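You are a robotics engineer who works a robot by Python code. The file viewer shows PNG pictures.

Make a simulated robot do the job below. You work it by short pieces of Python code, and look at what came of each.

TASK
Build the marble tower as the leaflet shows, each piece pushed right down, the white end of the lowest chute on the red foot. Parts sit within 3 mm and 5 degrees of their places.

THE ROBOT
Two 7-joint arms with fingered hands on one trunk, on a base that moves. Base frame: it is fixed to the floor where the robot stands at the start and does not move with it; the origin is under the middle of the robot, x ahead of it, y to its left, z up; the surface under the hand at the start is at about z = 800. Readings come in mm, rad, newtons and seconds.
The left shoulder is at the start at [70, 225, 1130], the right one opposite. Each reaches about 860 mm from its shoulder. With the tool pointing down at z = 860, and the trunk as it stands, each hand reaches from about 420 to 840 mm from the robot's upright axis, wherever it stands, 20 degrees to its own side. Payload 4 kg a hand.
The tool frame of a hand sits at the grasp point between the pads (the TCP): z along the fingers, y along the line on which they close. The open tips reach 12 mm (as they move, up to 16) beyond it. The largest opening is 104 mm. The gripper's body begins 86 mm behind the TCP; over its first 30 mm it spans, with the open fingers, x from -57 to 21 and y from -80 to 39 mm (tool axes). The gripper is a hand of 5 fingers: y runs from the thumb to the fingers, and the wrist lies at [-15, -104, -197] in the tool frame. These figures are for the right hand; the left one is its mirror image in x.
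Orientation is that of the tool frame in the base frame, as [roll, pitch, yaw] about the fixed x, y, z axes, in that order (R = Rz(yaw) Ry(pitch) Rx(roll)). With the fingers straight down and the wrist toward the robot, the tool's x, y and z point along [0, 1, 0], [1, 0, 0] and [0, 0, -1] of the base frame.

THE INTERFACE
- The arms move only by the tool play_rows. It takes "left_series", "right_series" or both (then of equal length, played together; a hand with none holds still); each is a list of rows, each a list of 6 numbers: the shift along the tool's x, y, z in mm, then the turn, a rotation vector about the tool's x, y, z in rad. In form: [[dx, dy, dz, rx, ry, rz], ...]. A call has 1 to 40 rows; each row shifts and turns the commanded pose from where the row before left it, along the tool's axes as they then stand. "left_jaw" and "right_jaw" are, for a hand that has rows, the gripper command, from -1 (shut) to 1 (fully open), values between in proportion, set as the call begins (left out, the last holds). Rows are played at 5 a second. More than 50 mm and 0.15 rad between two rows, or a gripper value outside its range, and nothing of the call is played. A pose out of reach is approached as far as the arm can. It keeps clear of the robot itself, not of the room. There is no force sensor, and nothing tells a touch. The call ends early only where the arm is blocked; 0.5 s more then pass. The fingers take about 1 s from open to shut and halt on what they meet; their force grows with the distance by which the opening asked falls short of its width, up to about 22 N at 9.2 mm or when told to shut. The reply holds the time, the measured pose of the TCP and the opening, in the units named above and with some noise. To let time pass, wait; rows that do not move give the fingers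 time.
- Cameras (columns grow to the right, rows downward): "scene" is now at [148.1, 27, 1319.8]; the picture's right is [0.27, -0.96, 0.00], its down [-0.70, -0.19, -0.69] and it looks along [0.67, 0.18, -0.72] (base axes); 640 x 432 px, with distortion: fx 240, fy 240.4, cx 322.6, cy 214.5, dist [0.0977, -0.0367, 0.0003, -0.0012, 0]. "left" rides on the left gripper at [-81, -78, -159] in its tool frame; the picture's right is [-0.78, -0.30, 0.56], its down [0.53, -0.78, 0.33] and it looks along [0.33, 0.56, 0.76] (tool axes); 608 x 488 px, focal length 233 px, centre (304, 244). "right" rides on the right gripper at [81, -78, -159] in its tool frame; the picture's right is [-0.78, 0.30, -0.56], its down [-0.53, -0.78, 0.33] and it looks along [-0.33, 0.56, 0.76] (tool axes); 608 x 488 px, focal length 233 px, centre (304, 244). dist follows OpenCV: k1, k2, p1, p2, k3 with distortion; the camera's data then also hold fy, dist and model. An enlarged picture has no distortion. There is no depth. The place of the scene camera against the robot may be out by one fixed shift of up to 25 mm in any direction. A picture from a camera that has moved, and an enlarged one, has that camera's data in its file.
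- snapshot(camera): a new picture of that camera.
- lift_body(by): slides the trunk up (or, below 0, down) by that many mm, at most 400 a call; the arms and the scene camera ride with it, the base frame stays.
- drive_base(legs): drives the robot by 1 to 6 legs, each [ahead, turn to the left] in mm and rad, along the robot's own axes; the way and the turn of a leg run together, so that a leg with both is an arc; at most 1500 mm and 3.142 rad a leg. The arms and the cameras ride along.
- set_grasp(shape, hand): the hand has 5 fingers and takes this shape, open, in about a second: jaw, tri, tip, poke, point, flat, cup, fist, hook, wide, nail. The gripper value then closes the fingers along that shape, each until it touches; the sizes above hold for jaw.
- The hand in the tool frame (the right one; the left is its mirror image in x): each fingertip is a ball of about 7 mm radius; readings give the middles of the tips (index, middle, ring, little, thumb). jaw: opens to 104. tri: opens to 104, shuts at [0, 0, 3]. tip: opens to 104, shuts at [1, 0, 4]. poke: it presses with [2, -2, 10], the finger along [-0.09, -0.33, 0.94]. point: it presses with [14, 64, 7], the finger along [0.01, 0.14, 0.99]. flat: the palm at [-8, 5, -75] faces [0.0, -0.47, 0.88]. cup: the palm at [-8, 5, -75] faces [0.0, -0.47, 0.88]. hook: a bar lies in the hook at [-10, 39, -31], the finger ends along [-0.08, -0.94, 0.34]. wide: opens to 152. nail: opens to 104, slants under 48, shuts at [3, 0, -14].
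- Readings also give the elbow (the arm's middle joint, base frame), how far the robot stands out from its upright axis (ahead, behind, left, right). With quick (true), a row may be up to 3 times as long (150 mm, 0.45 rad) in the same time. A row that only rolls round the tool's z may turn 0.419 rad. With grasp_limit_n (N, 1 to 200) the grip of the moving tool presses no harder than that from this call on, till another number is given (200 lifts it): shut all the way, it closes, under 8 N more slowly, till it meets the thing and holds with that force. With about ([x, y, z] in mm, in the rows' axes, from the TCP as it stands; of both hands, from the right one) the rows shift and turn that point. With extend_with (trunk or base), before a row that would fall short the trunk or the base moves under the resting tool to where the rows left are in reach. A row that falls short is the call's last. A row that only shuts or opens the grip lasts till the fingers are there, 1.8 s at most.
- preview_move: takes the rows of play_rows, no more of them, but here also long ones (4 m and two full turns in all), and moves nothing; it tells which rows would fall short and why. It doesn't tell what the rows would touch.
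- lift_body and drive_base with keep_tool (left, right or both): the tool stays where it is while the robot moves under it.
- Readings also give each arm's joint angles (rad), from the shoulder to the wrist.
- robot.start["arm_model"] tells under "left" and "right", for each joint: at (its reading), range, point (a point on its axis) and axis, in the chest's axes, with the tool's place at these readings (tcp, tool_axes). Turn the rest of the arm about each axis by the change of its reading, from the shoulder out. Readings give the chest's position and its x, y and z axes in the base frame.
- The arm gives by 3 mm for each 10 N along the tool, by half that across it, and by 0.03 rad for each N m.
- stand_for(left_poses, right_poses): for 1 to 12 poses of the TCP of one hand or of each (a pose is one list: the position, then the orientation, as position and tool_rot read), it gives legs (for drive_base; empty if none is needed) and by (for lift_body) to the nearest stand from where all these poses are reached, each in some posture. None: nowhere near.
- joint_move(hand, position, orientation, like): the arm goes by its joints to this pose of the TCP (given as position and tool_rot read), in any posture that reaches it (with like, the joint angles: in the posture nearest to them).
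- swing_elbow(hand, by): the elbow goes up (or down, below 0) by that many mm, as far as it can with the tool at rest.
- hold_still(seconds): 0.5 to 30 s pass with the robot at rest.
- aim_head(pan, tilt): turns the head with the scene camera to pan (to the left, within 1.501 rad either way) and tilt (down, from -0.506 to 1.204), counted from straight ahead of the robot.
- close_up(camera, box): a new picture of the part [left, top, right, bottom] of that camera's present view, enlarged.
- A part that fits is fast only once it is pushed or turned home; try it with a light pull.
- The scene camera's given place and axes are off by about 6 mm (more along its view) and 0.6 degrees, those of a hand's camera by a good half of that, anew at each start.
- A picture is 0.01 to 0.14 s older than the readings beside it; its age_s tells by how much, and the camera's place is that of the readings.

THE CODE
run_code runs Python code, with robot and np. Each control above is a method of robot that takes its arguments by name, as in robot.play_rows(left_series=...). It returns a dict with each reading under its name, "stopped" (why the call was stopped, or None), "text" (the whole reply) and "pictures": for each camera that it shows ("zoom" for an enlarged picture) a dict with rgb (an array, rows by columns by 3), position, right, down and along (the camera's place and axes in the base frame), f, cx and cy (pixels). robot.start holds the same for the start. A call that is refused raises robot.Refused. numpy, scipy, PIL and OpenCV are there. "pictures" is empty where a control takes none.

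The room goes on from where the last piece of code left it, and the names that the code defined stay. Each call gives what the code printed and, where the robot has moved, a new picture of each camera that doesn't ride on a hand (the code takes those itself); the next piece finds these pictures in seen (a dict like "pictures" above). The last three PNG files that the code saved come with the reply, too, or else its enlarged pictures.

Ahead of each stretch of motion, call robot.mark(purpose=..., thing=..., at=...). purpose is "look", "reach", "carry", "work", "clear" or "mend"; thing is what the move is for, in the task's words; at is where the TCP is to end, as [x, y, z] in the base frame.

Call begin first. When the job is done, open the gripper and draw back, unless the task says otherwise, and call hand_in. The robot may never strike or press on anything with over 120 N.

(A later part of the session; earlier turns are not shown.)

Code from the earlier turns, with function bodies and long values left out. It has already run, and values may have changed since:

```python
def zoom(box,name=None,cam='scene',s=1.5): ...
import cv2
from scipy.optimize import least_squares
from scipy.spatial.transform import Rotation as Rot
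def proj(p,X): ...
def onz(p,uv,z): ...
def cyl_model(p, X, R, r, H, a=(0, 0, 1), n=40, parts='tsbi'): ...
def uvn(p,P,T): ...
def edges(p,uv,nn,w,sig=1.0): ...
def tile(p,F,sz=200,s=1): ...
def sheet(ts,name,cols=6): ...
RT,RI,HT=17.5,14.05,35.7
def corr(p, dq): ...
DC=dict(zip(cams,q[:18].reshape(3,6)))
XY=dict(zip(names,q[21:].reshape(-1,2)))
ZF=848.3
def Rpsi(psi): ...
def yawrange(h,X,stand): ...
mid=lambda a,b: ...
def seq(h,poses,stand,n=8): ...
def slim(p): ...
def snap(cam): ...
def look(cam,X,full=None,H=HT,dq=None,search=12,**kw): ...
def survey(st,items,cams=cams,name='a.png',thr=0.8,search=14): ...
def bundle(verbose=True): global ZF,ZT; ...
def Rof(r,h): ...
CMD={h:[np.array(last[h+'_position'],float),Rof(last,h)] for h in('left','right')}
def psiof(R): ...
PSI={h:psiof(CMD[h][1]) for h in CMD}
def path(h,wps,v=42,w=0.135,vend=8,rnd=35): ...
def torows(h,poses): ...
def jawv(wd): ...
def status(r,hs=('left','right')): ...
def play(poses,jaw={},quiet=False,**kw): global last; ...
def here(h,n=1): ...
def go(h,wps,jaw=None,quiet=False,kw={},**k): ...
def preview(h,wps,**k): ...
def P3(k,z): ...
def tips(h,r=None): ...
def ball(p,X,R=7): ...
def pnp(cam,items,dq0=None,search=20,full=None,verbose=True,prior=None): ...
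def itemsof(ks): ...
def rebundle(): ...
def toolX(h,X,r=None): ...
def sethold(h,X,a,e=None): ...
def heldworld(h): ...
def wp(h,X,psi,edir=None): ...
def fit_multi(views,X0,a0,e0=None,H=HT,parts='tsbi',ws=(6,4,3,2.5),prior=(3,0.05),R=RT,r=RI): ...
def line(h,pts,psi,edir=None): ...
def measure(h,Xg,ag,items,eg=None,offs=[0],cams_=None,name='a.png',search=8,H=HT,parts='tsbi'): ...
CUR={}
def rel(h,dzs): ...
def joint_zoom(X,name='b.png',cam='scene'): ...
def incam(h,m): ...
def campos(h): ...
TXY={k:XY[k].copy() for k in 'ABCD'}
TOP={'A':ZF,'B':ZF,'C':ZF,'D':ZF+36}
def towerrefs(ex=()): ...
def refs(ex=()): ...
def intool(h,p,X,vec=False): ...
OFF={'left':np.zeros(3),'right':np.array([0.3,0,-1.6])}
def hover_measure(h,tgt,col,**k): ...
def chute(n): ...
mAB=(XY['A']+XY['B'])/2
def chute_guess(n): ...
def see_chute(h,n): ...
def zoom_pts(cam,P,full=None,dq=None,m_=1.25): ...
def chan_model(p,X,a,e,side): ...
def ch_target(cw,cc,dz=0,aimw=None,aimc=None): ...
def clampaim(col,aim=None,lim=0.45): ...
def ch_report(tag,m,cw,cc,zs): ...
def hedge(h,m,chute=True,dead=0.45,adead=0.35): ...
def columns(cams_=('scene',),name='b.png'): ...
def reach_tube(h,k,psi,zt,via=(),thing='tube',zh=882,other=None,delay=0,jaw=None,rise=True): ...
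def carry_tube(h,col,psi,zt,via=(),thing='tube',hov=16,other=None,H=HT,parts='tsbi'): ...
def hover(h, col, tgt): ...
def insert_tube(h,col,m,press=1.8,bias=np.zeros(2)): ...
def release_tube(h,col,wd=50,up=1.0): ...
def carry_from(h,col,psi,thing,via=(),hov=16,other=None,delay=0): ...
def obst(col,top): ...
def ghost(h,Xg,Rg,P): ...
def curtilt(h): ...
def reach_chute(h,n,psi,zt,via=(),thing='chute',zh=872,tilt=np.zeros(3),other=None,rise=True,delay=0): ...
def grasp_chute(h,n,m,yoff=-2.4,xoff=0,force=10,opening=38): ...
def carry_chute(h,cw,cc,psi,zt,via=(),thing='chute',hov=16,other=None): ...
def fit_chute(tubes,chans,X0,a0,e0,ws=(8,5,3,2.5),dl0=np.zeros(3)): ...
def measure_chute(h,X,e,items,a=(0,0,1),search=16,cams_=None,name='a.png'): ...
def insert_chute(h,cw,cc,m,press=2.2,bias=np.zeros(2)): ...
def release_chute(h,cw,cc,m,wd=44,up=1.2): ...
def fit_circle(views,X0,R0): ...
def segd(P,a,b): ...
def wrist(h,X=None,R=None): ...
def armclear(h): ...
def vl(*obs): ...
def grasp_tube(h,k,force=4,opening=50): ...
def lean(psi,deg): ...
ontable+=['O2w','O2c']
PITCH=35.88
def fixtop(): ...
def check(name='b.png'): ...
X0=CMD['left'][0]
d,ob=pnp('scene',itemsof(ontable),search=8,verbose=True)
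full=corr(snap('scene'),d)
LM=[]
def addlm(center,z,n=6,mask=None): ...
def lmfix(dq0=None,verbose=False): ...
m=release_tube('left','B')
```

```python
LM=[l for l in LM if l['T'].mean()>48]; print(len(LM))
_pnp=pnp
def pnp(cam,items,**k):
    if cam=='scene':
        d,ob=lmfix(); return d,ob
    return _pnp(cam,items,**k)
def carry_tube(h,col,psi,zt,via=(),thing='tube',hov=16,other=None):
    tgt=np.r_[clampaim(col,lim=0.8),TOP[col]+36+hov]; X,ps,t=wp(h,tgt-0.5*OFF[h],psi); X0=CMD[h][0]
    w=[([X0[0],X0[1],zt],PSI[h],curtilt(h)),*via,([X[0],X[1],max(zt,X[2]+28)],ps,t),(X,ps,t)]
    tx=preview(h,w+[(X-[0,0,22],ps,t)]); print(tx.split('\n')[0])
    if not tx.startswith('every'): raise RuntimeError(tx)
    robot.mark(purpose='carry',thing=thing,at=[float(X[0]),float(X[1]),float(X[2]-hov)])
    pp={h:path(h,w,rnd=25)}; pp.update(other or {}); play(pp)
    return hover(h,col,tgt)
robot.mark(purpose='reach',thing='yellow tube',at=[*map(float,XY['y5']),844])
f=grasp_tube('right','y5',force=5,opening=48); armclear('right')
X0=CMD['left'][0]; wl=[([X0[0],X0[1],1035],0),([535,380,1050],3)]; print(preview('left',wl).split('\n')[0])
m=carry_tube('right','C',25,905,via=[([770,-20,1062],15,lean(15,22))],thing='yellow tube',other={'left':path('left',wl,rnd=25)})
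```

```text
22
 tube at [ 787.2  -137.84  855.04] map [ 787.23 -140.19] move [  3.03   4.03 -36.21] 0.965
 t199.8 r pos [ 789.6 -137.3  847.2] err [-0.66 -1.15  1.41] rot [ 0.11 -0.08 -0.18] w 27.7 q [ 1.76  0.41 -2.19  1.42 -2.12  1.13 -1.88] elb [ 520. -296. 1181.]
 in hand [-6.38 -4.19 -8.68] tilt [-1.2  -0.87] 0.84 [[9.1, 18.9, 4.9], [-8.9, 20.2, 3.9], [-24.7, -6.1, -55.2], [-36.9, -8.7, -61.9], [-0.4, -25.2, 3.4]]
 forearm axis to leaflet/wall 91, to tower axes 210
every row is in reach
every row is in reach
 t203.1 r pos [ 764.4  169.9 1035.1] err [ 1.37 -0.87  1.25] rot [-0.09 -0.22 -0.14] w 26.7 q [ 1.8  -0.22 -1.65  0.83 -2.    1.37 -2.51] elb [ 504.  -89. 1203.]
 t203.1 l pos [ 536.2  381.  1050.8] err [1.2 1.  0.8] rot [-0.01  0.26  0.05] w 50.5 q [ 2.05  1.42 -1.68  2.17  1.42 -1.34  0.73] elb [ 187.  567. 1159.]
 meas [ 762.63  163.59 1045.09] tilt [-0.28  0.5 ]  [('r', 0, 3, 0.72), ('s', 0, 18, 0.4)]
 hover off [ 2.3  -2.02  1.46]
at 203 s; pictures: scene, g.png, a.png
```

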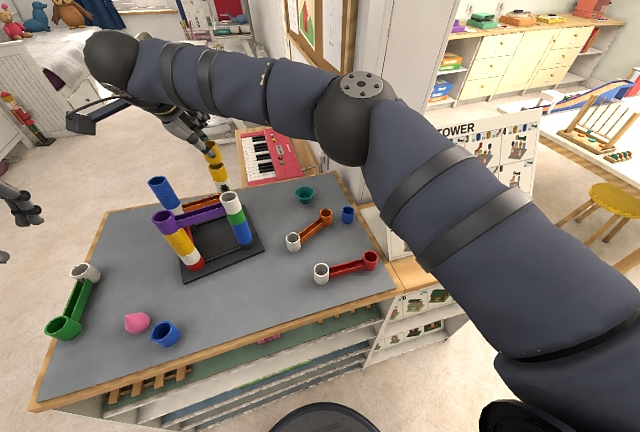

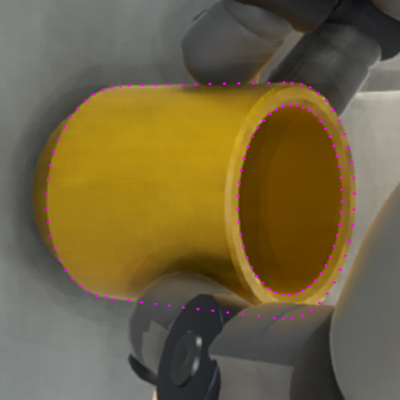

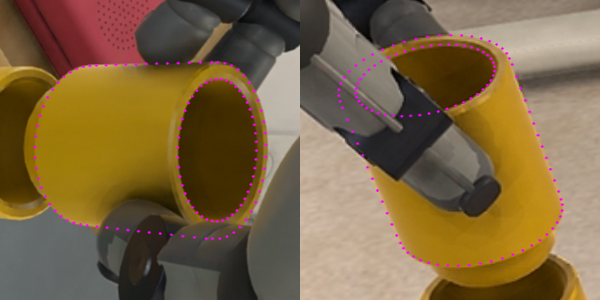

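```python
def fit_multi(views,X0,a0,e0=None,H=HT,parts='tsbi',ws=(6,4,3,2.5),dl0=np.zeros(3),model=None):
    X0=np.array(X0,float); a0=np.array(a0,float); near=lambda p:np.linalg.norm(p['position']-X0)<290
    model=model or (lambda p,X,a:cyl_model(p,X,RT,RI,H,a,40,parts)[:2])
    def un(q,p=None): return X0+q[:3]+(q[6:9] if p is not None and near(p) else 0),Rot.from_rotvec(q[3:6]*0.01).as_matrix()@a0
    q=np.r_[np.zeros(6),dl0]
    for w in ws:
        E=[]
        for p,_ in views:
            uv,nn=uvn(p,*model(p,*un(q,p))); ed,ok,g=edges(p,uv,nn,w); E.append((p,ed,nn,ok))
        fr=lambda q:[((proj(p,model(p,*un(q,p))[0])-ed)*nn).sum(1)[ok] for p,ed,nn,ok in E]
        q=least_squares(lambda q:np.r_[np.concatenate(fr(q)),q[:3]/3,q[3:6]/5,np.tile(q[6:9]/1.0,8)],q,loss='cauchy',f_scale=0.8).x
    X,a=un(q); inl=[round(float((abs(rr)<1).sum()/len(x[3])),2) for rr,x in zip(fr(q),E)]; ts=[]
    for p,_ in views:
        uv=proj(p,model(p,*un(q,p))[0]); c=(uv.max(0)+uv.min(0))/2; k=360/(np.ptp(uv,axis=0).max()*1.6); M=np.array([[k,0,180-k*c[0]],[0,k,180-k*c[1]]]); o=cv2.warpAffine(np.ascontiguousarray(p['rgb']),M,(360,360),flags=cv2.INTER_AREA)
        for x in (uv@M[:,:2].T+M[:,2])[::2]: cv2.circle(o,(int(x[0]*16),int(x[1]*16)),12,(255,0,255),-1,cv2.LINE_AA,4)
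        ts.append(o)
    return dict(X=X,a=a,e=None,inl=inl,tiles=ts,dl=q[6:9])
def measure(h,Xg,ag,items,name='a.png',search=8):
    views=[]; Xg=np.array(Xg,float); ag=np.array(ag,float); Xh=None; Xs=None
    for c in (h,'scene'):
        full=snap(c); d,ob=pnp(c,items,full=full,search=10,verbose=False,prior=np.array([.0015]*3+[1.0]*3)); CUR[c]=d
        if c=='scene': DC[c]=d
        f=look(c,Xg,full,dq=d,a=ag,search=search if c==h else 12,free='da' if c==h else '')
        if f is not None and f['inl']>0.4:
            views.append((f['p'],[0],c,len(ob)))
            if c==h: Xg=Xh=f['X']; ag=f['a']
            else: Xs=f['X']
    X0=Xs if Xs is not None else Xh
    m=fit_multi([v[:2] for v in views],X0,ag,dl0=(Xh-X0) if Xh is not None else np.zeros(3)); sheet(m['tiles'],name,len(m['tiles']))
    print(' meas',m['X'],'tilt',m['a'][:2]*57.3,[(v[2][0],v[3],i) for v,i in zip(views,m['inl'])],'dl',m['dl'])
    return m
m=measure('right',m['X'],m['a'],refs(['C']),search=10)
for c in('right','scene'):
    g=look(c,np.r_[TXY['C'],TOP['C']],dq=CUR[c],free='',search=8); print(c,'socket',onz(g['p'],g['uv'],TOP['C'])[:2]-XY['C'],g['inl'],TXY['C']-XY['C'])
```

```text
meas [ 762.13  163.62 1044.99] tilt [-0.44  0.59] [('r', 3, 0.85), ('s', 18, 0.59)] dl [0.02 0.37 0.58]
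right socket [ 0.43 -0.97] 0.665 [ 0.29 -0.7 ]
scene socket [ 0.37 -0.74] 0.74 [ 0.29 -0.7 ]
at 203 s; pictures: a.png
```

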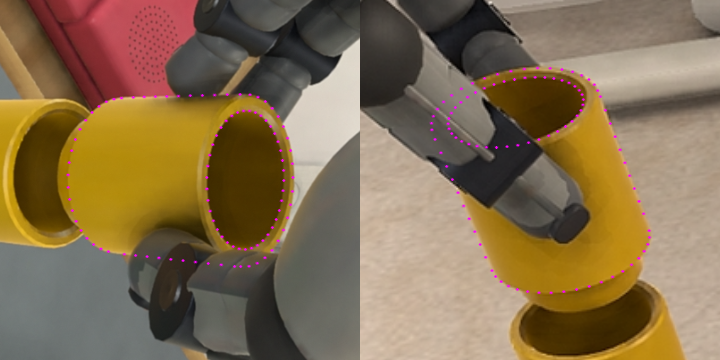

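```python
def insert_tube(h,col,m,press=1.6,bias=np.zeros(2),stops=((12.5,10),(7.5,4.5,2.2))):
    zs=TOP[col]+PITCH; psi=PSI[h]; xy=clampaim(col,XY[col]+bias,0.8); pt=lambda dz: np.r_[xy,zs+dz]
    hedge(h,m,False,adead=0.5)
    for dzs in stops:
        play({h:line(h,[pt(dz) for dz in dzs],psi)},quiet=True); dz=dzs[-1]
        m=measure(h,pt(dz),[0,0,1],refs([col]),search=18); print(' at',dz,'is %.2f'%(m['X'][2]-zs),m['X'][:2]-xy)
        if m['X'][2]-zs>dz+2.3 or np.linalg.norm(m['X'][:2]-xy)>2.6: raise RuntimeError('not sliding in')
        hedge(h,m,False,dead=0.45,adead=0.9)
    play({h:line(h,[pt(dz) for dz in (0.7,-press)],psi)},quiet=True)
    m=measure(h,pt(0),[0,0,1],refs([col]),search=12); print(' pressed: is %.2f'%(m['X'][2]-zs),m['X'][:2]-XY[col])
    if abs(m['X'][2]-zs)>0.9: raise RuntimeError('not seated')
    return m
def release_tube(h,col,wd=50,up=1.0):
    zs=TOP[col]+PITCH
    play({h:rel(h,[0,up,up])},{h:wd},quiet=True)
    m=measure(h,np.r_[TXY[col],zs],[0,0,1],refs([col]),search=16); print(' released: is %.2f'%(m['X'][2]-zs),m['X'][:2]-XY[col])
    TOP[col]=zs; TXY[col]=m['X'][:2]; return m
robot.mark(purpose='work',thing='yellow tube',at=[*map(float,XY['C']),1017])
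m=insert_tube('right','C',m,bias=0.2*CMD['right'][1][:2,1])
robot.mark(purpose='clear',thing='yellow tube',at=[*map(float,XY['C']),1070])
m=release_tube('right','C'); check()
```

```text
meas [ 760.53  165.72 1036.28] tilt [ 0.35 -0.06] [('r', 2, 0.78), ('s', 18, 0.56)] dl [-0.03  0.39  0.28]
 at 10 is 8.77 [0.02 0.02]
 meas [ 759.03  166.18 1030.58] tilt [0.09 1.82] [('r', 2, 0.73), ('s', 18, 0.54)] dl [-0.03  1.52  0.29]
 at 2.2 is 3.07 [-1.48  0.48]
 meas [ 760.35  166.05 1027.7 ] tilt [-0.45  0.33] [('r', 1, 0.75), ('s', 18, 0.56)] dl [-0.03  0.24  0.19]
 pressed: is 0.19 [0.02 0.43]
 meas [ 760.29  165.73 1027.61] tilt [-0.05 -0.34] [('r', 1, 0.88), ('s', 18, 0.62)] dl [-0.01  0.02  0.07]
 released: is 0.10 [-0.04  0.11]
  refs 18
   A s L4 [1.18 0.25] 0.85
   B s L4 [0.38 0.21] 0.93
   D s L4 [-1.21 -0.48] 0.91
at 207 s; pictures: scene, a.png, b.png
```

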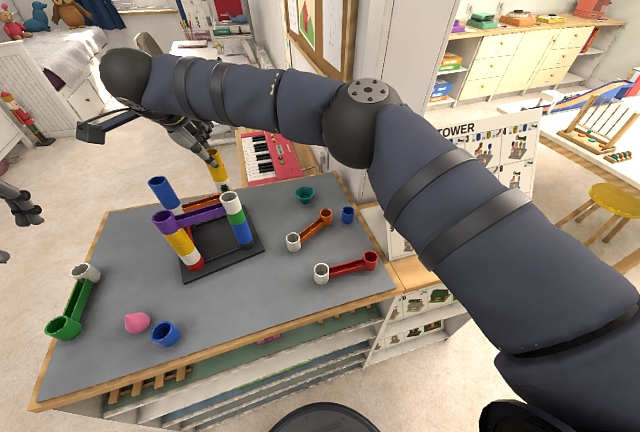

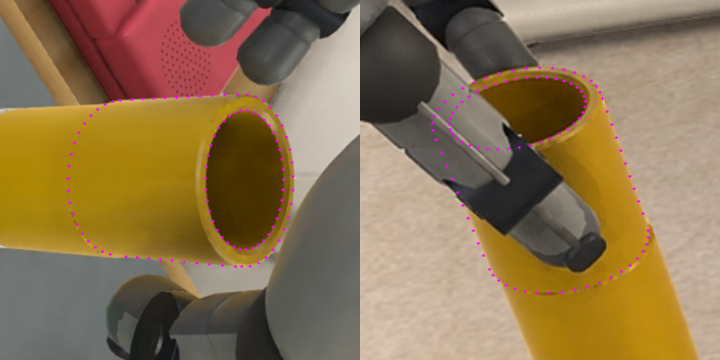

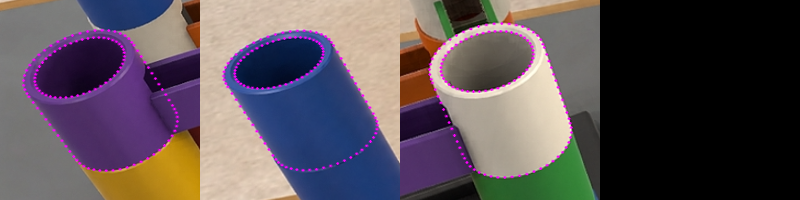

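```python
h='right'; X0=CMD[h][0]; t5=lean(0,22)
w=[([X0[0],X0[1],1072],PSI[h],curtilt(h)),([735,10,1065],12,lean(12,22)),([700,-105,935],0,t5),([697.5,-150,897],0,t5),(P3('b6',880),0,t5)]
print(preview(h,w+[(P3('b6',844),0,t5)]).split('\n')[0])
robot.mark(purpose='reach',thing='blue tube',at=[*map(float,XY['b6']),844])
go(h,w,rnd=25); armclear(h); z=zoom([270,120,430,260],'c.png'); check()
```

```text
every row is in reach
 t210.5 r pos [ 698.3 -152.   880.9] err [1.07 0.39 0.9 ] rot [0.11 0.3  0.06] w 51.6 q [ 1.66  0.67 -1.89  1.87 -2.3   1.49 -1.86] elb [ 489. -374. 1150.]
 forearm axis to leaflet/wall 135, to tower axes 238
  refs 19
   A s L4 [1.14 0.24] 0.81
   B s L4 [0.43 0.22] 0.93
   C s L5 [-0.   -0.02] 0.75
   D s L4 [-1.3  -0.51] 0.9
at 211 s; pictures: scene, c.png, b.png
```

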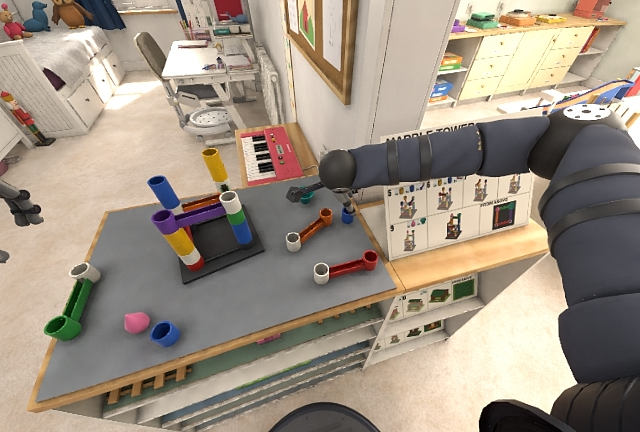

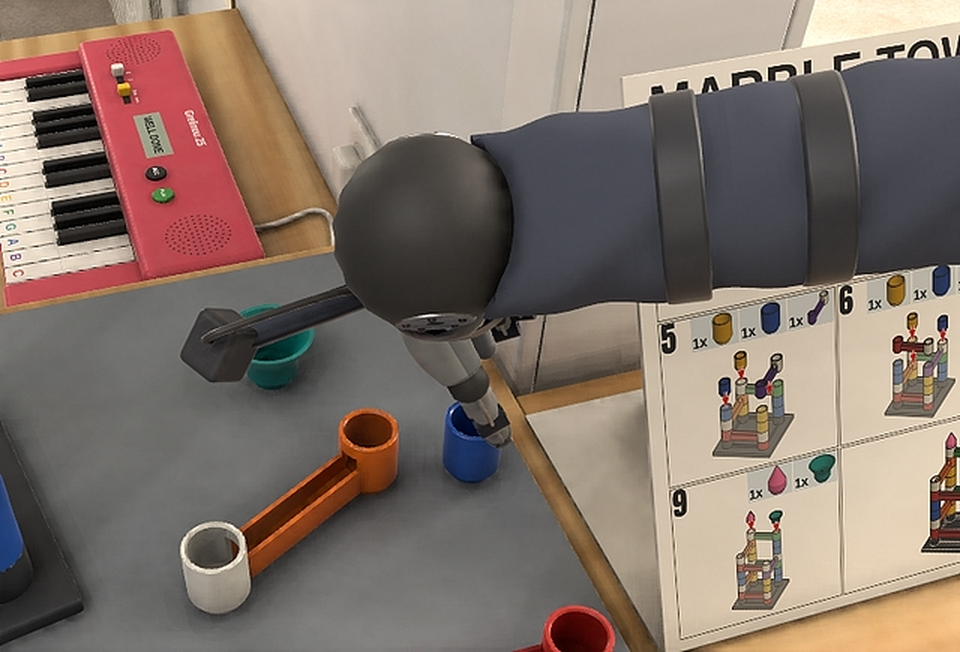

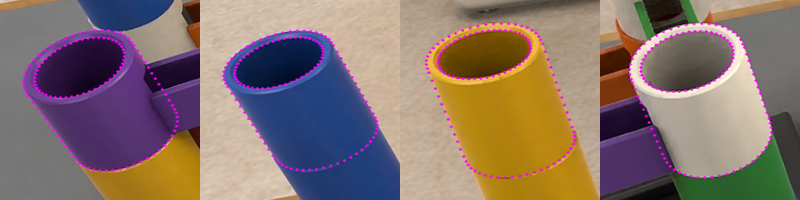

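```python
f=grasp_tube('right','b6',force=5,opening=50)
m=carry_tube('right','D',20,915,via=[([675,-35,1040],10,lean(10,22))],thing='blue tube'); armclear('right')
```

```text
tube at [ 697.38 -150.16  854.91] map [ 697.23 -152.39] move [  3.1    3.21 -35.71] 0.835
 t213.3 r pos [ 700.9 -150.2  844.7] err [ 0.57 -1.02  0.41] rot [0.11 0.3  0.06] w 30.2 q [ 1.6   0.64 -1.92  1.82 -2.36  1.44 -1.82] elb [ 494. -366. 1131.]
 in hand [ -4.93  -4.55 -10.94] tilt [ 0.06 -0.72] 0.73 [[9.1, 18.8, 4.2], [-8.0, 20.9, 3.8], [-24.8, -7.0, -55.8], [-35.8, -8.1, -62.5], [0.2, -26.9, 2.5]]
every row is in reach
 t216.4 r pos [ 650.9  126.9 1033.8] err [ 0.03 -0.82  1.25] rot [0.15 0.15 0.01] w 27.7 q [ 1.88  0.01 -1.65  1.5  -1.99  1.61 -2.05] elb [ 515. -162. 1231.]
 meas [ 647.75  122.21 1045.18] tilt [-0.64  2.48] [('r', 4, 0.8), ('s', 19, 0.77)] dl [ 0.12 -0.2  -0.03]
 hover off [ 0.96 -2.87  1.55]
 forearm axis to leaflet/wall 251, to tower axes 258
at 216 s; pictures: scene, g.png, a.png
```

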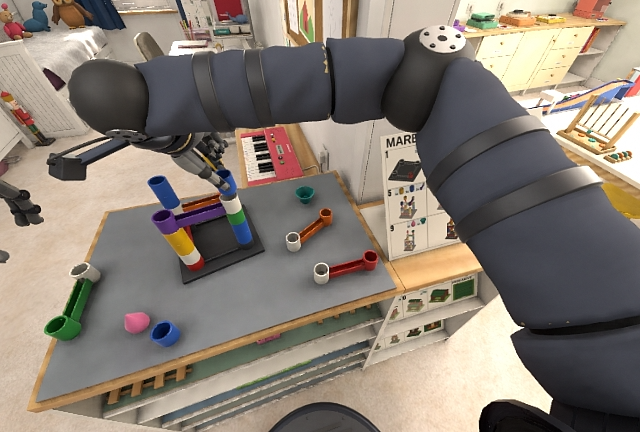

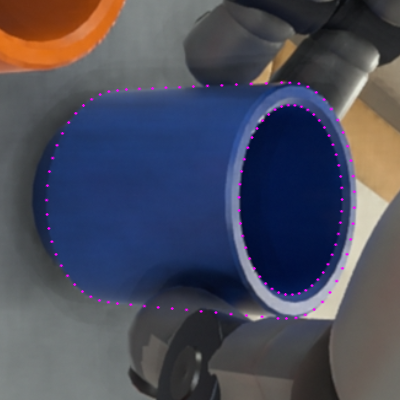

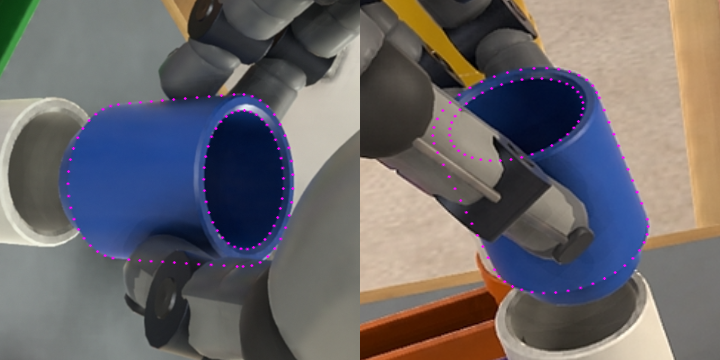

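```python
robot.mark(purpose='work',thing='blue tube',at=[*map(float,XY['D']),1017])
m=insert_tube('right','D',m,bias=0.3*CMD['right'][1][:2,1],stops=((14.5,12,10.5),(7.5,4.5,2.2)))
robot.mark(purpose='clear',thing='blue tube',at=[*map(float,XY['D']),1070])
m=release_tube('right','D'); check()
```

```text
meas [ 647.41  124.18 1037.89] tilt [-0.15  0.24] [('r', 4, 0.78), ('s', 21, 0.79)] dl [ 0.03 -0.15 -0.02]
 at 10.5 is 10.38 [ 0.63 -0.89]
 meas [ 646.81  124.82 1028.88] tilt [-0.11  0.2 ] [('r', 4, 0.78), ('s', 20, 0.66)] dl [ 0.12  0.41 -0.04]
 at 2.2 is 1.37 [ 0.03 -0.25]
 meas [ 646.47  124.73 1027.18] tilt [ 0.03 -0.3 ] [('r', 4, 0.79), ('s', 20, 0.79)] dl [ 0.11  0.   -0.09]
 pressed: is -0.33 [-0.86 -0.56]
 meas [ 646.32  124.58 1027.34] tilt [ 0.07 -0.1 ] [('r', 4, 0.92), ('s', 20, 0.73)] dl [ 0.13  0.12 -0.06]
 released: is -0.17 [-1.02 -0.71]
  refs 20
   A s L4 [ 1.04 -0.47] 0.84
   B s L4 [0.45 0.23] 0.93
   D s L5 [-1.26 -0.79] 0.73
at 221 s; pictures: scene, a.png, b.png
```

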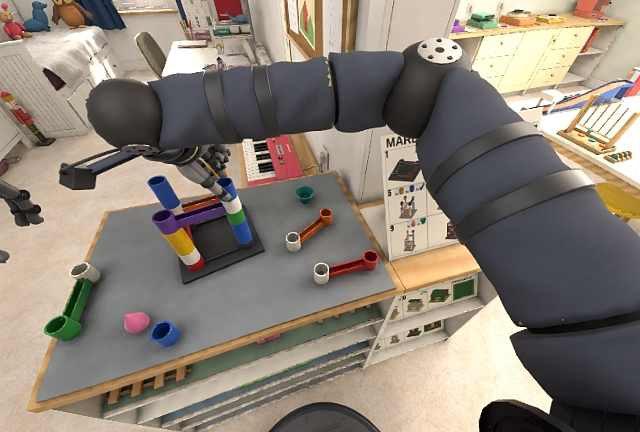

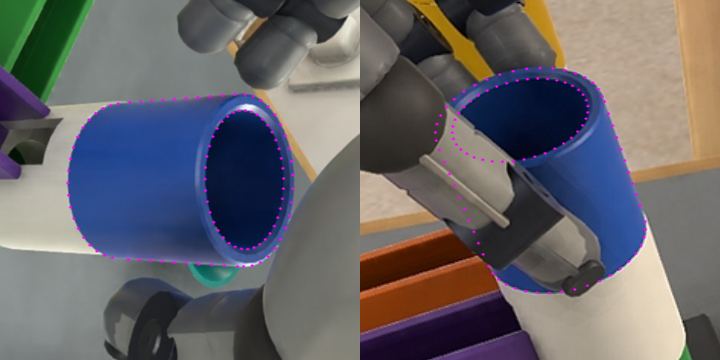

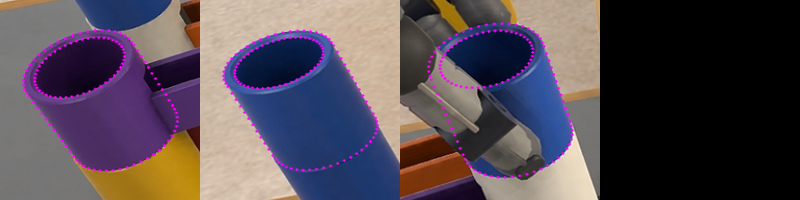

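```python
h='right'; X0=CMD[h][0]; PARK=(np.array([545,-440,1010.]),0)
wr=[([X0[0],X0[1],1075],PSI[h],curtilt(h)),([575,-70,1070],10,lean(10,10)),PARK]; print(preview(h,wr).split('\n')[0])
mR1,dR1=chute('R1'); tgt,ed=ch_target('A','B',16)
print(preview('left',[([505,100,1050],8),([*mR1,935],8),([*mR1,834],8),([*mR1,930],8),([520,20,1075],35),([663,258,1075],109),([663,258,1003],109)],v=49,w=.149))
```

```text
every row is in reach
left hand would fall short: row 17, 18, 19, 20, 21, 22, 23, 24, 25, 26, 27 (row 17: the arm would meet the other arm; short by 48.0 mm and 0.122 rad; another posture of the arm reaches the last pose; with extend_with the robot looks for a place from which the rows are in reach)
left fingertips at the last pose, as now bent (base frame): [[662.0, 291.0, 999.0], [645.0, 285.0, 1000.0], [643.0, 243.0, 1059.0], [633.0, 239.0, 1066.0], [675.0, 227.0, 1001.0]]
at 221 s; pictures: scene
```

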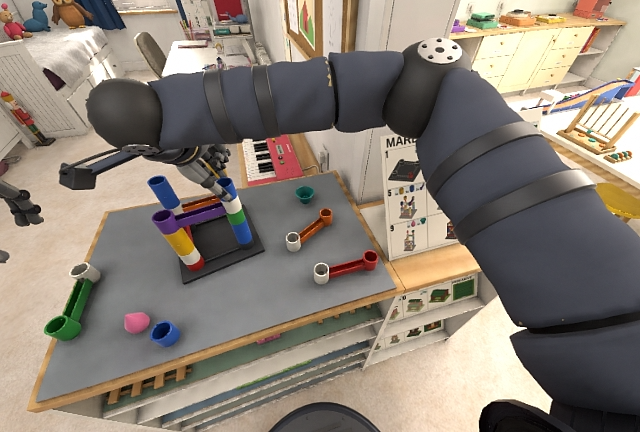

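```python
robot.mark(purpose='clear',thing='blue tube',at=[545,-440,1010])
go('right',wr,rnd=30); check()
print(preview('left',[([505,100,1050],8),([*mR1,935],8),([*mR1,834],8),([*mR1,930],8),([520,20,1075],35),([663,258,1075],109),([663,258,1003],109)],v=49,w=.149))
```

```text
t225.1 r pos [ 547.  -441.3 1010. ] err [ 2.  -1.3  0. ] rot [-0.17 -0.26  0.24] w 50.9 q [ 1.8   1.87 -1.48  2.11 -1.69  1.26 -2.8 ] elb [ 155. -538. 1111.]
  refs 21
   A s L4 [ 0.99 -0.38] 0.85
   B s L4 [0.65 0.45] 0.93
   C s L5 [0.39 0.17] 0.79
   D s L5 [-1.19 -0.72] 0.95
every row is in reach
left fingertips at the last pose, as now bent (base frame): [[662.0, 291.0, 999.0], [645.0, 285.0, 1000.0], [643.0, 243.0, 1059.0], [633.0, 239.0, 1066.0], [675.0, 227.0, 1001.0]]
at 225 s; pictures: scene, b.png
```

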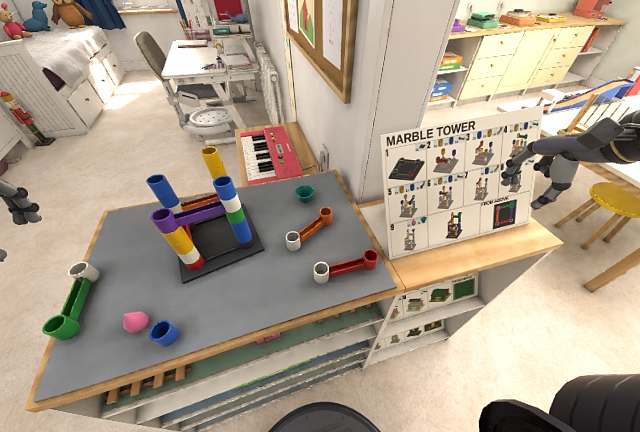

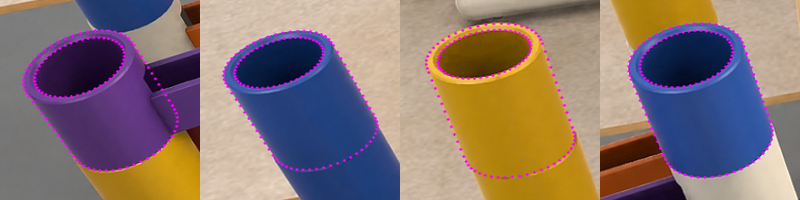

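```python
z=zoom([440,160,546,232],'b.png'); z=zoom([385,195,491,267],'c.png')
m=reach_chute('left','R1',8,935,via=[([500,100,1050],8)],thing='red chute',rise=False); armclear('left')
```

```text
every row is in reach
 t229.0 l pos [ 538.3 -110.2  874.1] err [2.27 0.03 2.1 ] rot [-0.13  0.13  0.19] w 50.5 q [ 1.5  -0.16 -1.69  1.73  0.88 -1.71  1.93] elb [ 486.  194. 1104.]
 chute [ 534.22 -110.54  854.79] dir -81.93 tilt [-0.03 -0.03] [('l', 1), ('l', 60), ('s', 9), ('s', -60)] [0.99, 0.98, 0.86, 0.64] dl [0.46 0.2  0.12]
  off map [ 0.16 -0.03 -0.25] 0.06021726025726082
 forearm axis to leaflet/wall 259, to tower axes 172
at 229 s; pictures: scene, b.png, c.png, a.png
```

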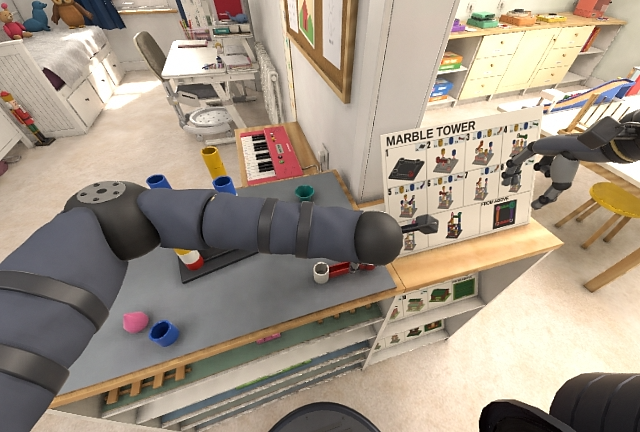

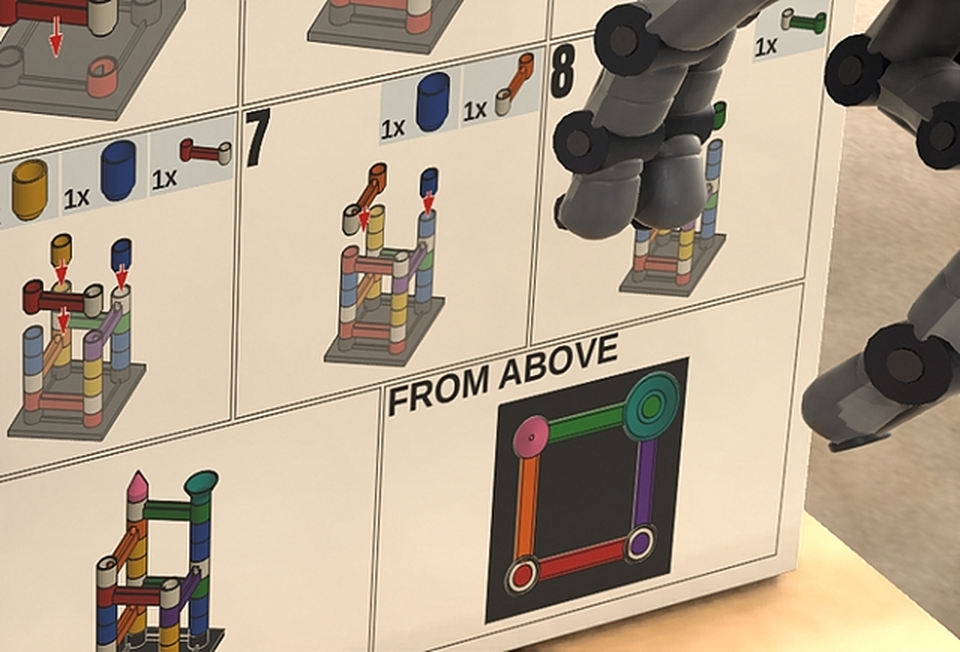

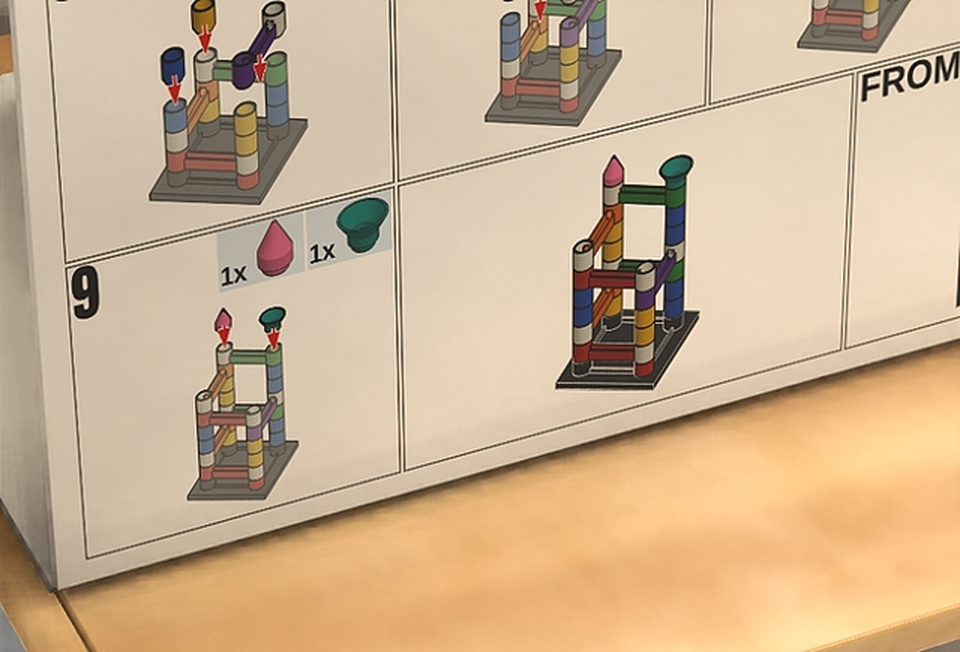

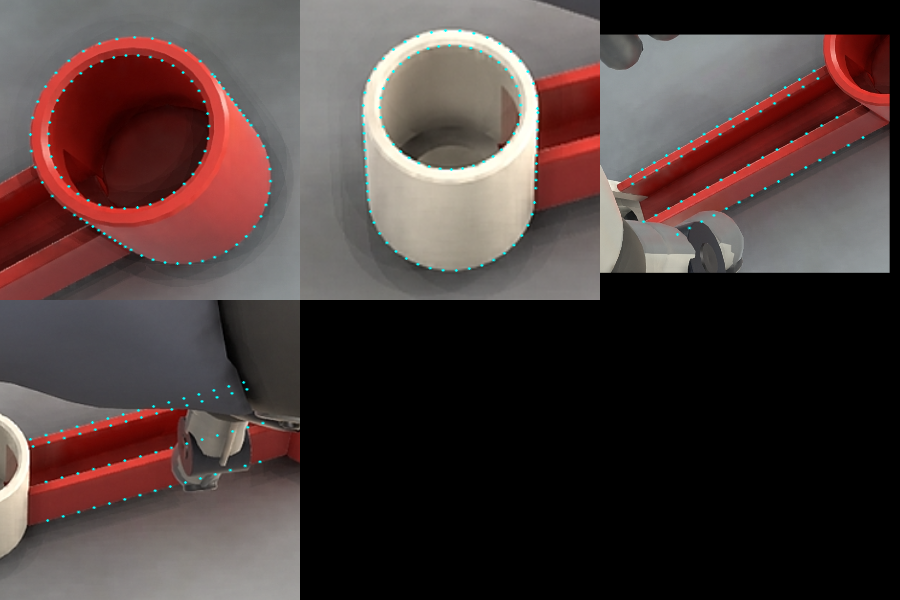

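```python
m=grasp_chute('left','R1',m)
m=carry_chute('left','A','B',109,935,via=[([520,20,1085],38),([625,205,1085],95)],thing='red chute'); armclear('left')
```

```text
move [  0.12  -0.89 -39.28] -0.20859918548443357
 t232.1 l pos [ 538.8 -110.9  834.5] err [2.65 0.23 1.78] rot [-0.13  0.13  0.4 ] w 15.1 q [ 1.3  -0.15 -1.66  1.7   0.69 -1.76  1.85] elb [ 472.  194. 1042.]
[[-9.2, 12.2, 3.9], [9.4, 12.7, 2.9], [24.4, -8.1, -57.2], [35.8, -7.5, -62.8], [0.2, -17.2, 3.3]]
 chute [ 534.14 -110.99  854.85] dir -82.89 tilt [-0.11  0.06] [('l', 0), ('l', 60), ('s', 12)] [0.98, 0.5, 0.03] dl [-0.46 -0.04 -0.19]
every row is in reach 110.41398137197535
 t236.5 l pos [ 665.5  261.4 1020.1] err [ 2.16  1.04 -1.39] rot [-0.29  0.3   0.08] w 14.4 q [ 2.1   0.25 -2.22  1.24  1.89 -1.87  2.56] elb [ 437.  332. 1284.]
 chute [ 661.21  258.57 1041.64] dir 19.53 tilt [0.63 1.18] [('l', 1), ('l', 60), ('s', 21), ('s', -60)] [0.93, 0.93, 0.28, 0.68] dl [ 0.91 -0.14  0.37]
 chute [ 661.18  258.49 1041.67] dir 19.53 tilt [0.68 1.13] [('l', 1), ('l', 60), ('s', 21), ('s', -60)] [0.95, 0.91, 0.25, 0.7] dl [ 0.96 -0.08  0.37]
  hover w [-2.38  0.15 15.1 ] c [-2.34 -0.09 12.97]
 forearm axis to leaflet/wall 368, to tower axes 200
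at 237 s; pictures: scene, a.png
```

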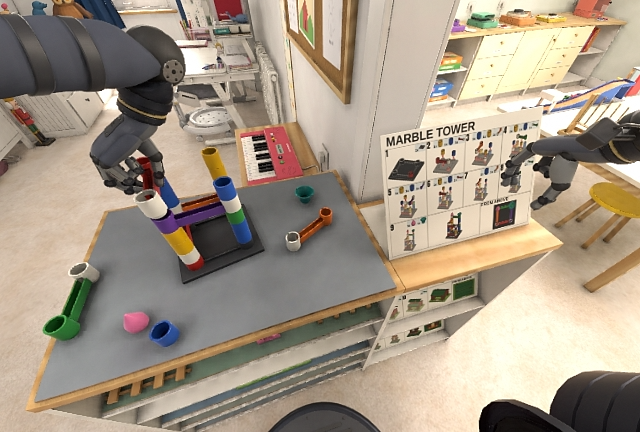

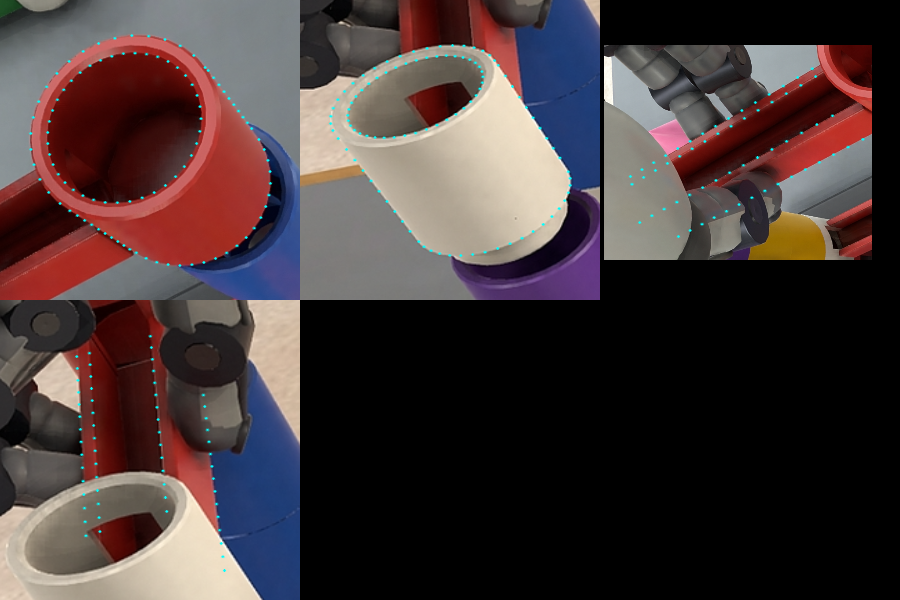

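```python
def _pnp(cam,items,dq0=None,search=20,full=None,verbose=True,prior=None):
    full=full or snap(cam); dq0=DC[cam].copy() if dq0 is None else dq0; ob=[]
    for n,X,H in items:
        f=look(cam,X,full,H=H,dq=dq0,search=max(search,16))
        if f is not None and f['inl']>0.78: ob.append((n,np.array(X,float),f,0.5 if n not in TOP else 1.2,0.008))
    sg=prior if prior is not None else np.array([.004]*3+[6]*3)
    def solve(d0):
        def g(d):
            res=[]
            for n,X,f,s,sd in ob:
                p=corr(f['raw'],d); res+=list((proj(p,X)[0]-f['uv'])/s)+[(np.linalg.norm(X-p['position'])-f['dist'])/(sd*f['dist'])]
            return np.r_[res,(d-dq0)/sg]
        return least_squares(g,d0,loss='soft_l1',x_scale='jac').x
    d=solve(dq0)
    for k in 'ABCD':
        if k in [o[0] for o in ob]: continue
        X=np.r_[TXY[k],TOP[k]]; f=look(cam,X,full,dq=d,search=14,free='')
        if f is not None and f['inl']>0.5 and k not in NOREF: ob.append((k,X,f,2.0,1.0))
    d=solve(d)
    if verbose: print(cam,np.degrees(d[:3]),d[3:],{o[0]:(round(o[2]['inl'],2),round(float(np.linalg.norm(proj(corr(o[2]['raw'],d),o[1])[0]-o[2]['uv'])),1)) for o in ob})
    return d,ob
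NOREF=set()
d,ob=pnp('left',refs(['A','B']),prior=np.array([.0015]*3+[1.0]*3)); sheet([tile(o[2]['p'],o[2],300) for o in ob],'b.png',3)
m=measure_chute('left',m['X'],m['e'],refs(['A','B']),a=m['a']); ch_report('hover',m,'A','B',TOP['A']+36)
```

```text
left [ 0.09 -0.14 -0.13] [-2.65 -2.03  0.94] {'G1w': (0.95, 0.1)}
 chute [ 661.5   258.77 1041.36] dir 19.58 tilt [0.69 1.21] [('l', 2), ('l', 60), ('s', 21), ('s', -60)] [0.91, 0.94, 0.3, 0.69] dl [0.55 0.06 0.2 ]
  hover w [-2.04  0.38 14.83] c [-2.03  0.23 12.63]
at 237 s; pictures: b.png, a.png
```

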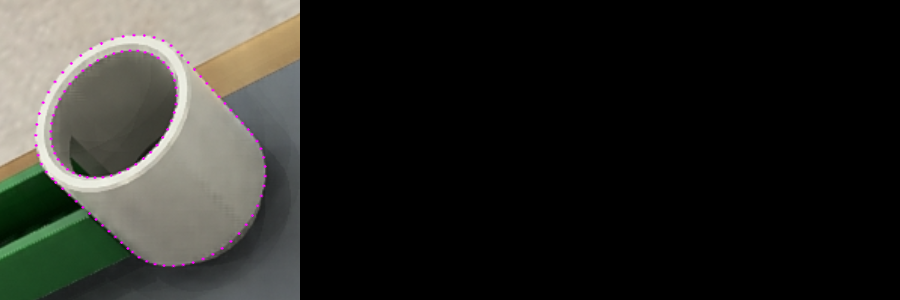

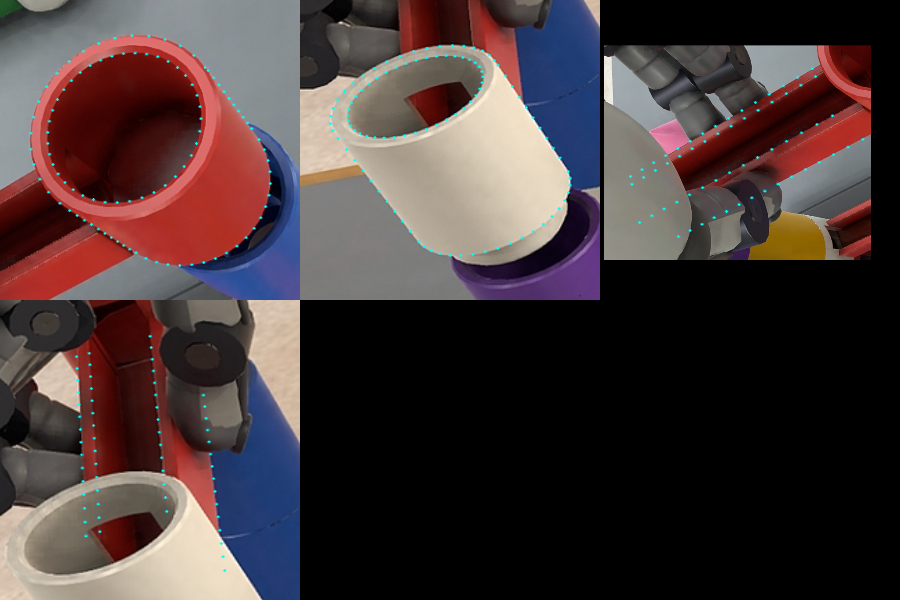

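```python
def insert_chute(h,cw,cc,m,press=1.8,bias=np.zeros(2)):
    zs=TOP[cw]+PITCH; T,ed=ch_target(cw,cc,PITCH-36,clampaim(cw,XY[cw]+bias,.8),clampaim(cc,XY[cc]+bias,.8)); z0=m['X'][2]-zs
    hedge(h,m); ln=lambda dzs: line(h,[T+[0,0,dz] for dz in dzs],PSI[h],ed)
    play({h:ln(((z0+12)/2,11.5,10.5))},quiet=True)
    Xh,ah,eh=heldworld(h); m=measure_chute(h,Xh,eh,refs([cw,cc]),search=20); ch_report('at 10.5',m,cw,cc,zs); hedge(h,m,adead=0.5)
    if np.linalg.norm((m['X']-T)[:2])>2.5: raise RuntimeError('off')
    play({h:ln((9,6.5,4,2.2))},quiet=True)
    Xh,ah,eh=heldworld(h); m=measure_chute(h,Xh,eh,refs([cw,cc]),search=20); ch_report('at 2.2',m,cw,cc,zs)
    if max(m['w'][2]-zs,m['c'][2]-zs)>4.5: raise RuntimeError('not sliding in')
    hedge(h,m,adead=0.8)
    play({h:ln((0.7,-press))},quiet=True)
    m=measure_chute(h,T,eh,refs([cw,cc])); ch_report('pressed',m,cw,cc,zs)
    if max(abs(m['w'][2]-zs),abs(m['c'][2]-zs))>1.2: raise RuntimeError('not seated')
    return m
robot.mark(purpose='work',thing='red chute',at=[*map(float,mAB),1006])
m=insert_chute('left','A','B',m)
```

```text
chute [ 662.2   258.43 1039.07] dir 19.54 tilt [-0.07 -0.23] [('l', 1), ('l', 60), ('s', 21), ('s', -60)] [0.95, 0.97, 0.36, 0.78] dl [ 1.08 -0.4   0.23]
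  at 10.5 w [-1.37  0.08 11.41] c [-1.31 -0.14 11.7 ]
 chute [ 663.17  257.92 1030.67] dir 19.56 tilt [-0.07 -0.26] [('l', 1), ('l', 60), ('s', 20), ('s', -60)] [0.94, 0.99, 0.31, 0.67] dl [ 1.67 -0.57  0.23]
  at 2.2 w [-0.39 -0.46  3.  ] c [-0.35 -0.62  3.32]
 chute [ 663.95  258.   1027.92] dir 19.61 tilt [-0.05 -0.11] [('l', 1), ('l', 60), ('s', 21), ('s', -60)] [0.96, 0.96, 0.32, 0.72] dl [ 0.78 -0.33  0.01]
  pressed w [ 0.41 -0.42  0.31] c [ 0.42 -0.5   0.5 ]
at 239 s; pictures: scene, a.png
```

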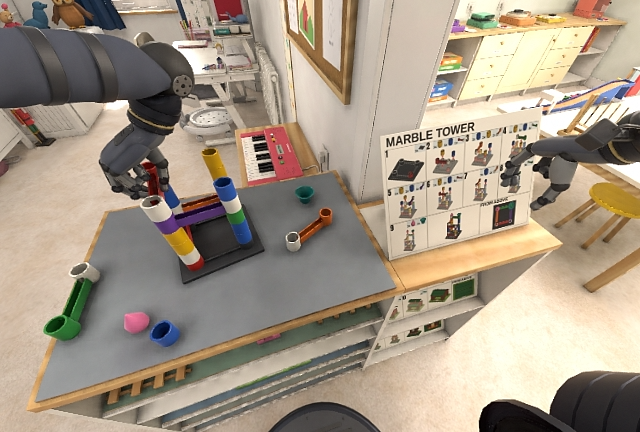

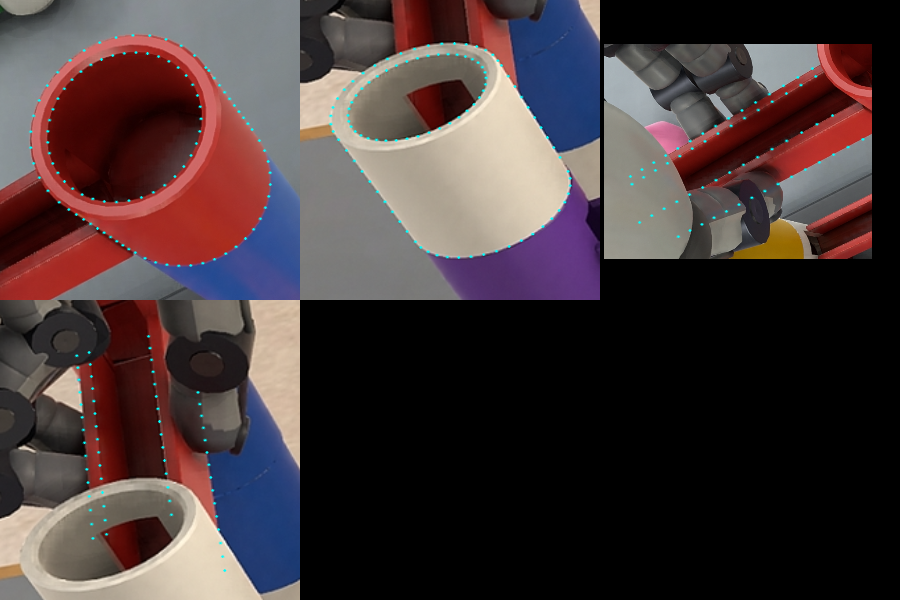

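```python
def release_chute(h,cw,cc,m,wd=44,up=1.0):
    zs=TOP[cw]+PITCH
    play({h:rel(h,[0,up,up])},{h:wd},quiet=True)
    TOP[cw]=TOP[cc]=zs; TXY[cw]=m['w'][:2]; TXY[cc]=m['c'][:2]; NOREF.update([cw,cc])
    m=measure_chute(h,m['X'],m['e'],refs([cw,cc])); ch_report('released',m,cw,cc,zs); NOREF.clear()
    TXY[cw]=m['w'][:2]; TXY[cc]=m['c'][:2]; return m
robot.mark(purpose='clear',thing='red chute',at=[*map(float,mAB),1080])
m=release_chute('left','A','B',m)
X0=CMD['left'][0]; wl=[([X0[0],X0[1],1085],PSI['left'],curtilt('left')),([500,270,1075],-15),(P3('b1',950),-45),(P3('b1',882),-45)]
print(preview('left',wl+[(P3('b1',844),-45)]).split('\n')[0])
mO,dO=chute('O2'); psi=dO+90; mm=mO+2*Rpsi(psi)[:2,1]
wr=[([580,-130,990],20),([*mm,935],psi),([*mm,872],psi)]
print(preview('right',wr+[([*mm,834],psi)]).split('\n')[0],psi)
```

```text
chute [ 663.34  257.62 1028.31] dir 19.68 tilt [ 0.14 -0.1 ] [('l', 1), ('l', 60), ('s', 21), ('s', -60), ('s', 60)] [0.97, 1.0, 0.72, 0.23, 0.65] dl [ 2.25 -0.67  0.65]
  released w [-0.18 -0.88  0.9 ] c [-0.21 -0.82  0.69]
every row is in reach
every row is in reach 37.315253179436965
at 241 s; pictures: scene, a.png
```

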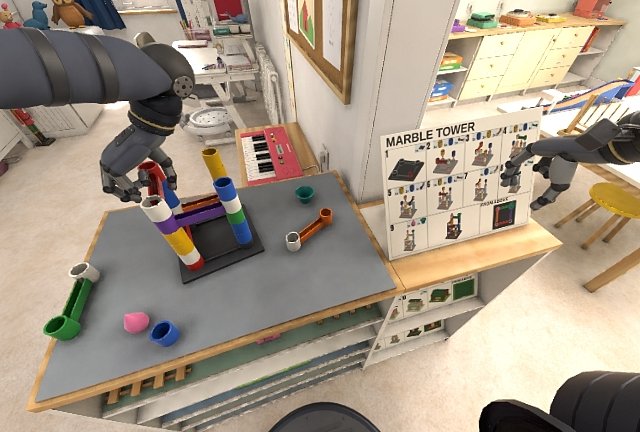

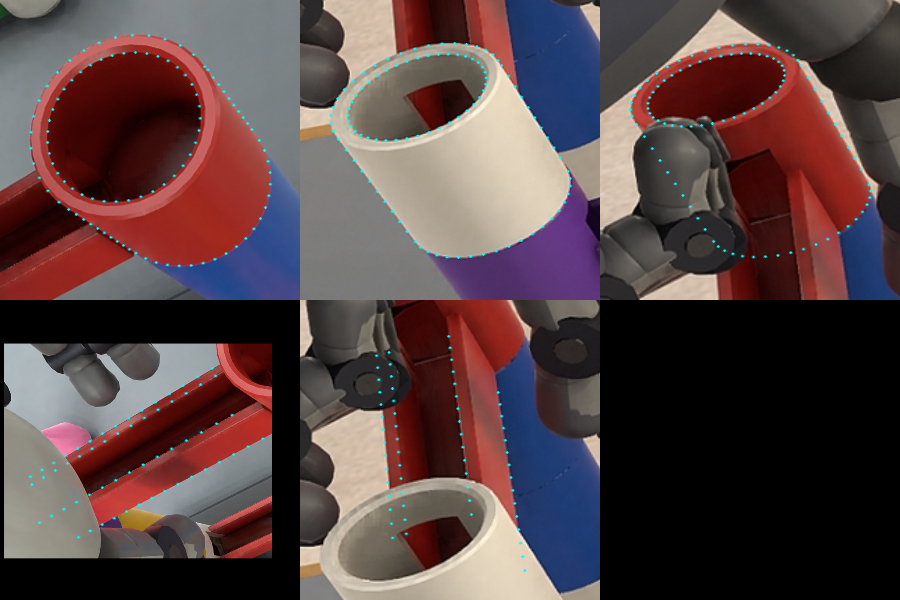

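```python
m=reach_chute('right','O2',37,935,via=[([558,-115,1000],20)],thing='orange chute',rise=False,other={'left':path('left',wl,rnd=30)},delay=4)
armclear('right'); armclear('left'); check(); print(m['t'],m['te'])
```

```text
every row is in reach
 t246.8 r pos [663.1 -38.3 873. ] err [-0.38  1.83  1.  ] rot [ 0.01 -0.11  0.11] w 50.9 q [ 1.52  0.76 -1.7   1.91 -2.1   0.92 -2.37] elb [ 472. -401. 1112.]
 t246.8 l pos [450.  254.8 882.8] err [-0.46  0.17  0.8 ] rot [-0.19 -0.02  0.09] w 45.2 q [ 1.95  1.45 -2.18  2.44  1.32 -0.74  0.17] elb [ 181.  566. 1140.]
 chute [661.71 -41.23 855.21] dir -52.65 tilt [0.1  0.04] [('r', 0), ('r', -60), ('s', 17), ('s', -60), ('s', 60)] [0.98, 0.99, 0.65, 0.72, 0.82] dl [-0.34 -1.65 -0.17]
  off map [-0.17  0.11  0.18] 0.038400121148733035
 forearm axis to leaflet/wall 127, to tower axes 251
 forearm axis to leaflet/wall 621, to tower axes 247
  refs 17
   A s L5 [ 0.45 -0.05] 1.0
   B s L5 [ 0.73 -0.03] 0.89
   C s L5 [0.14 0.27] 0.79
   D s L5 [-1.37 -0.63] 0.94
[-1.74 -2.07 15.28] [-1. -0. -0.]
at 247 s; pictures: scene, a.png, b.png
```

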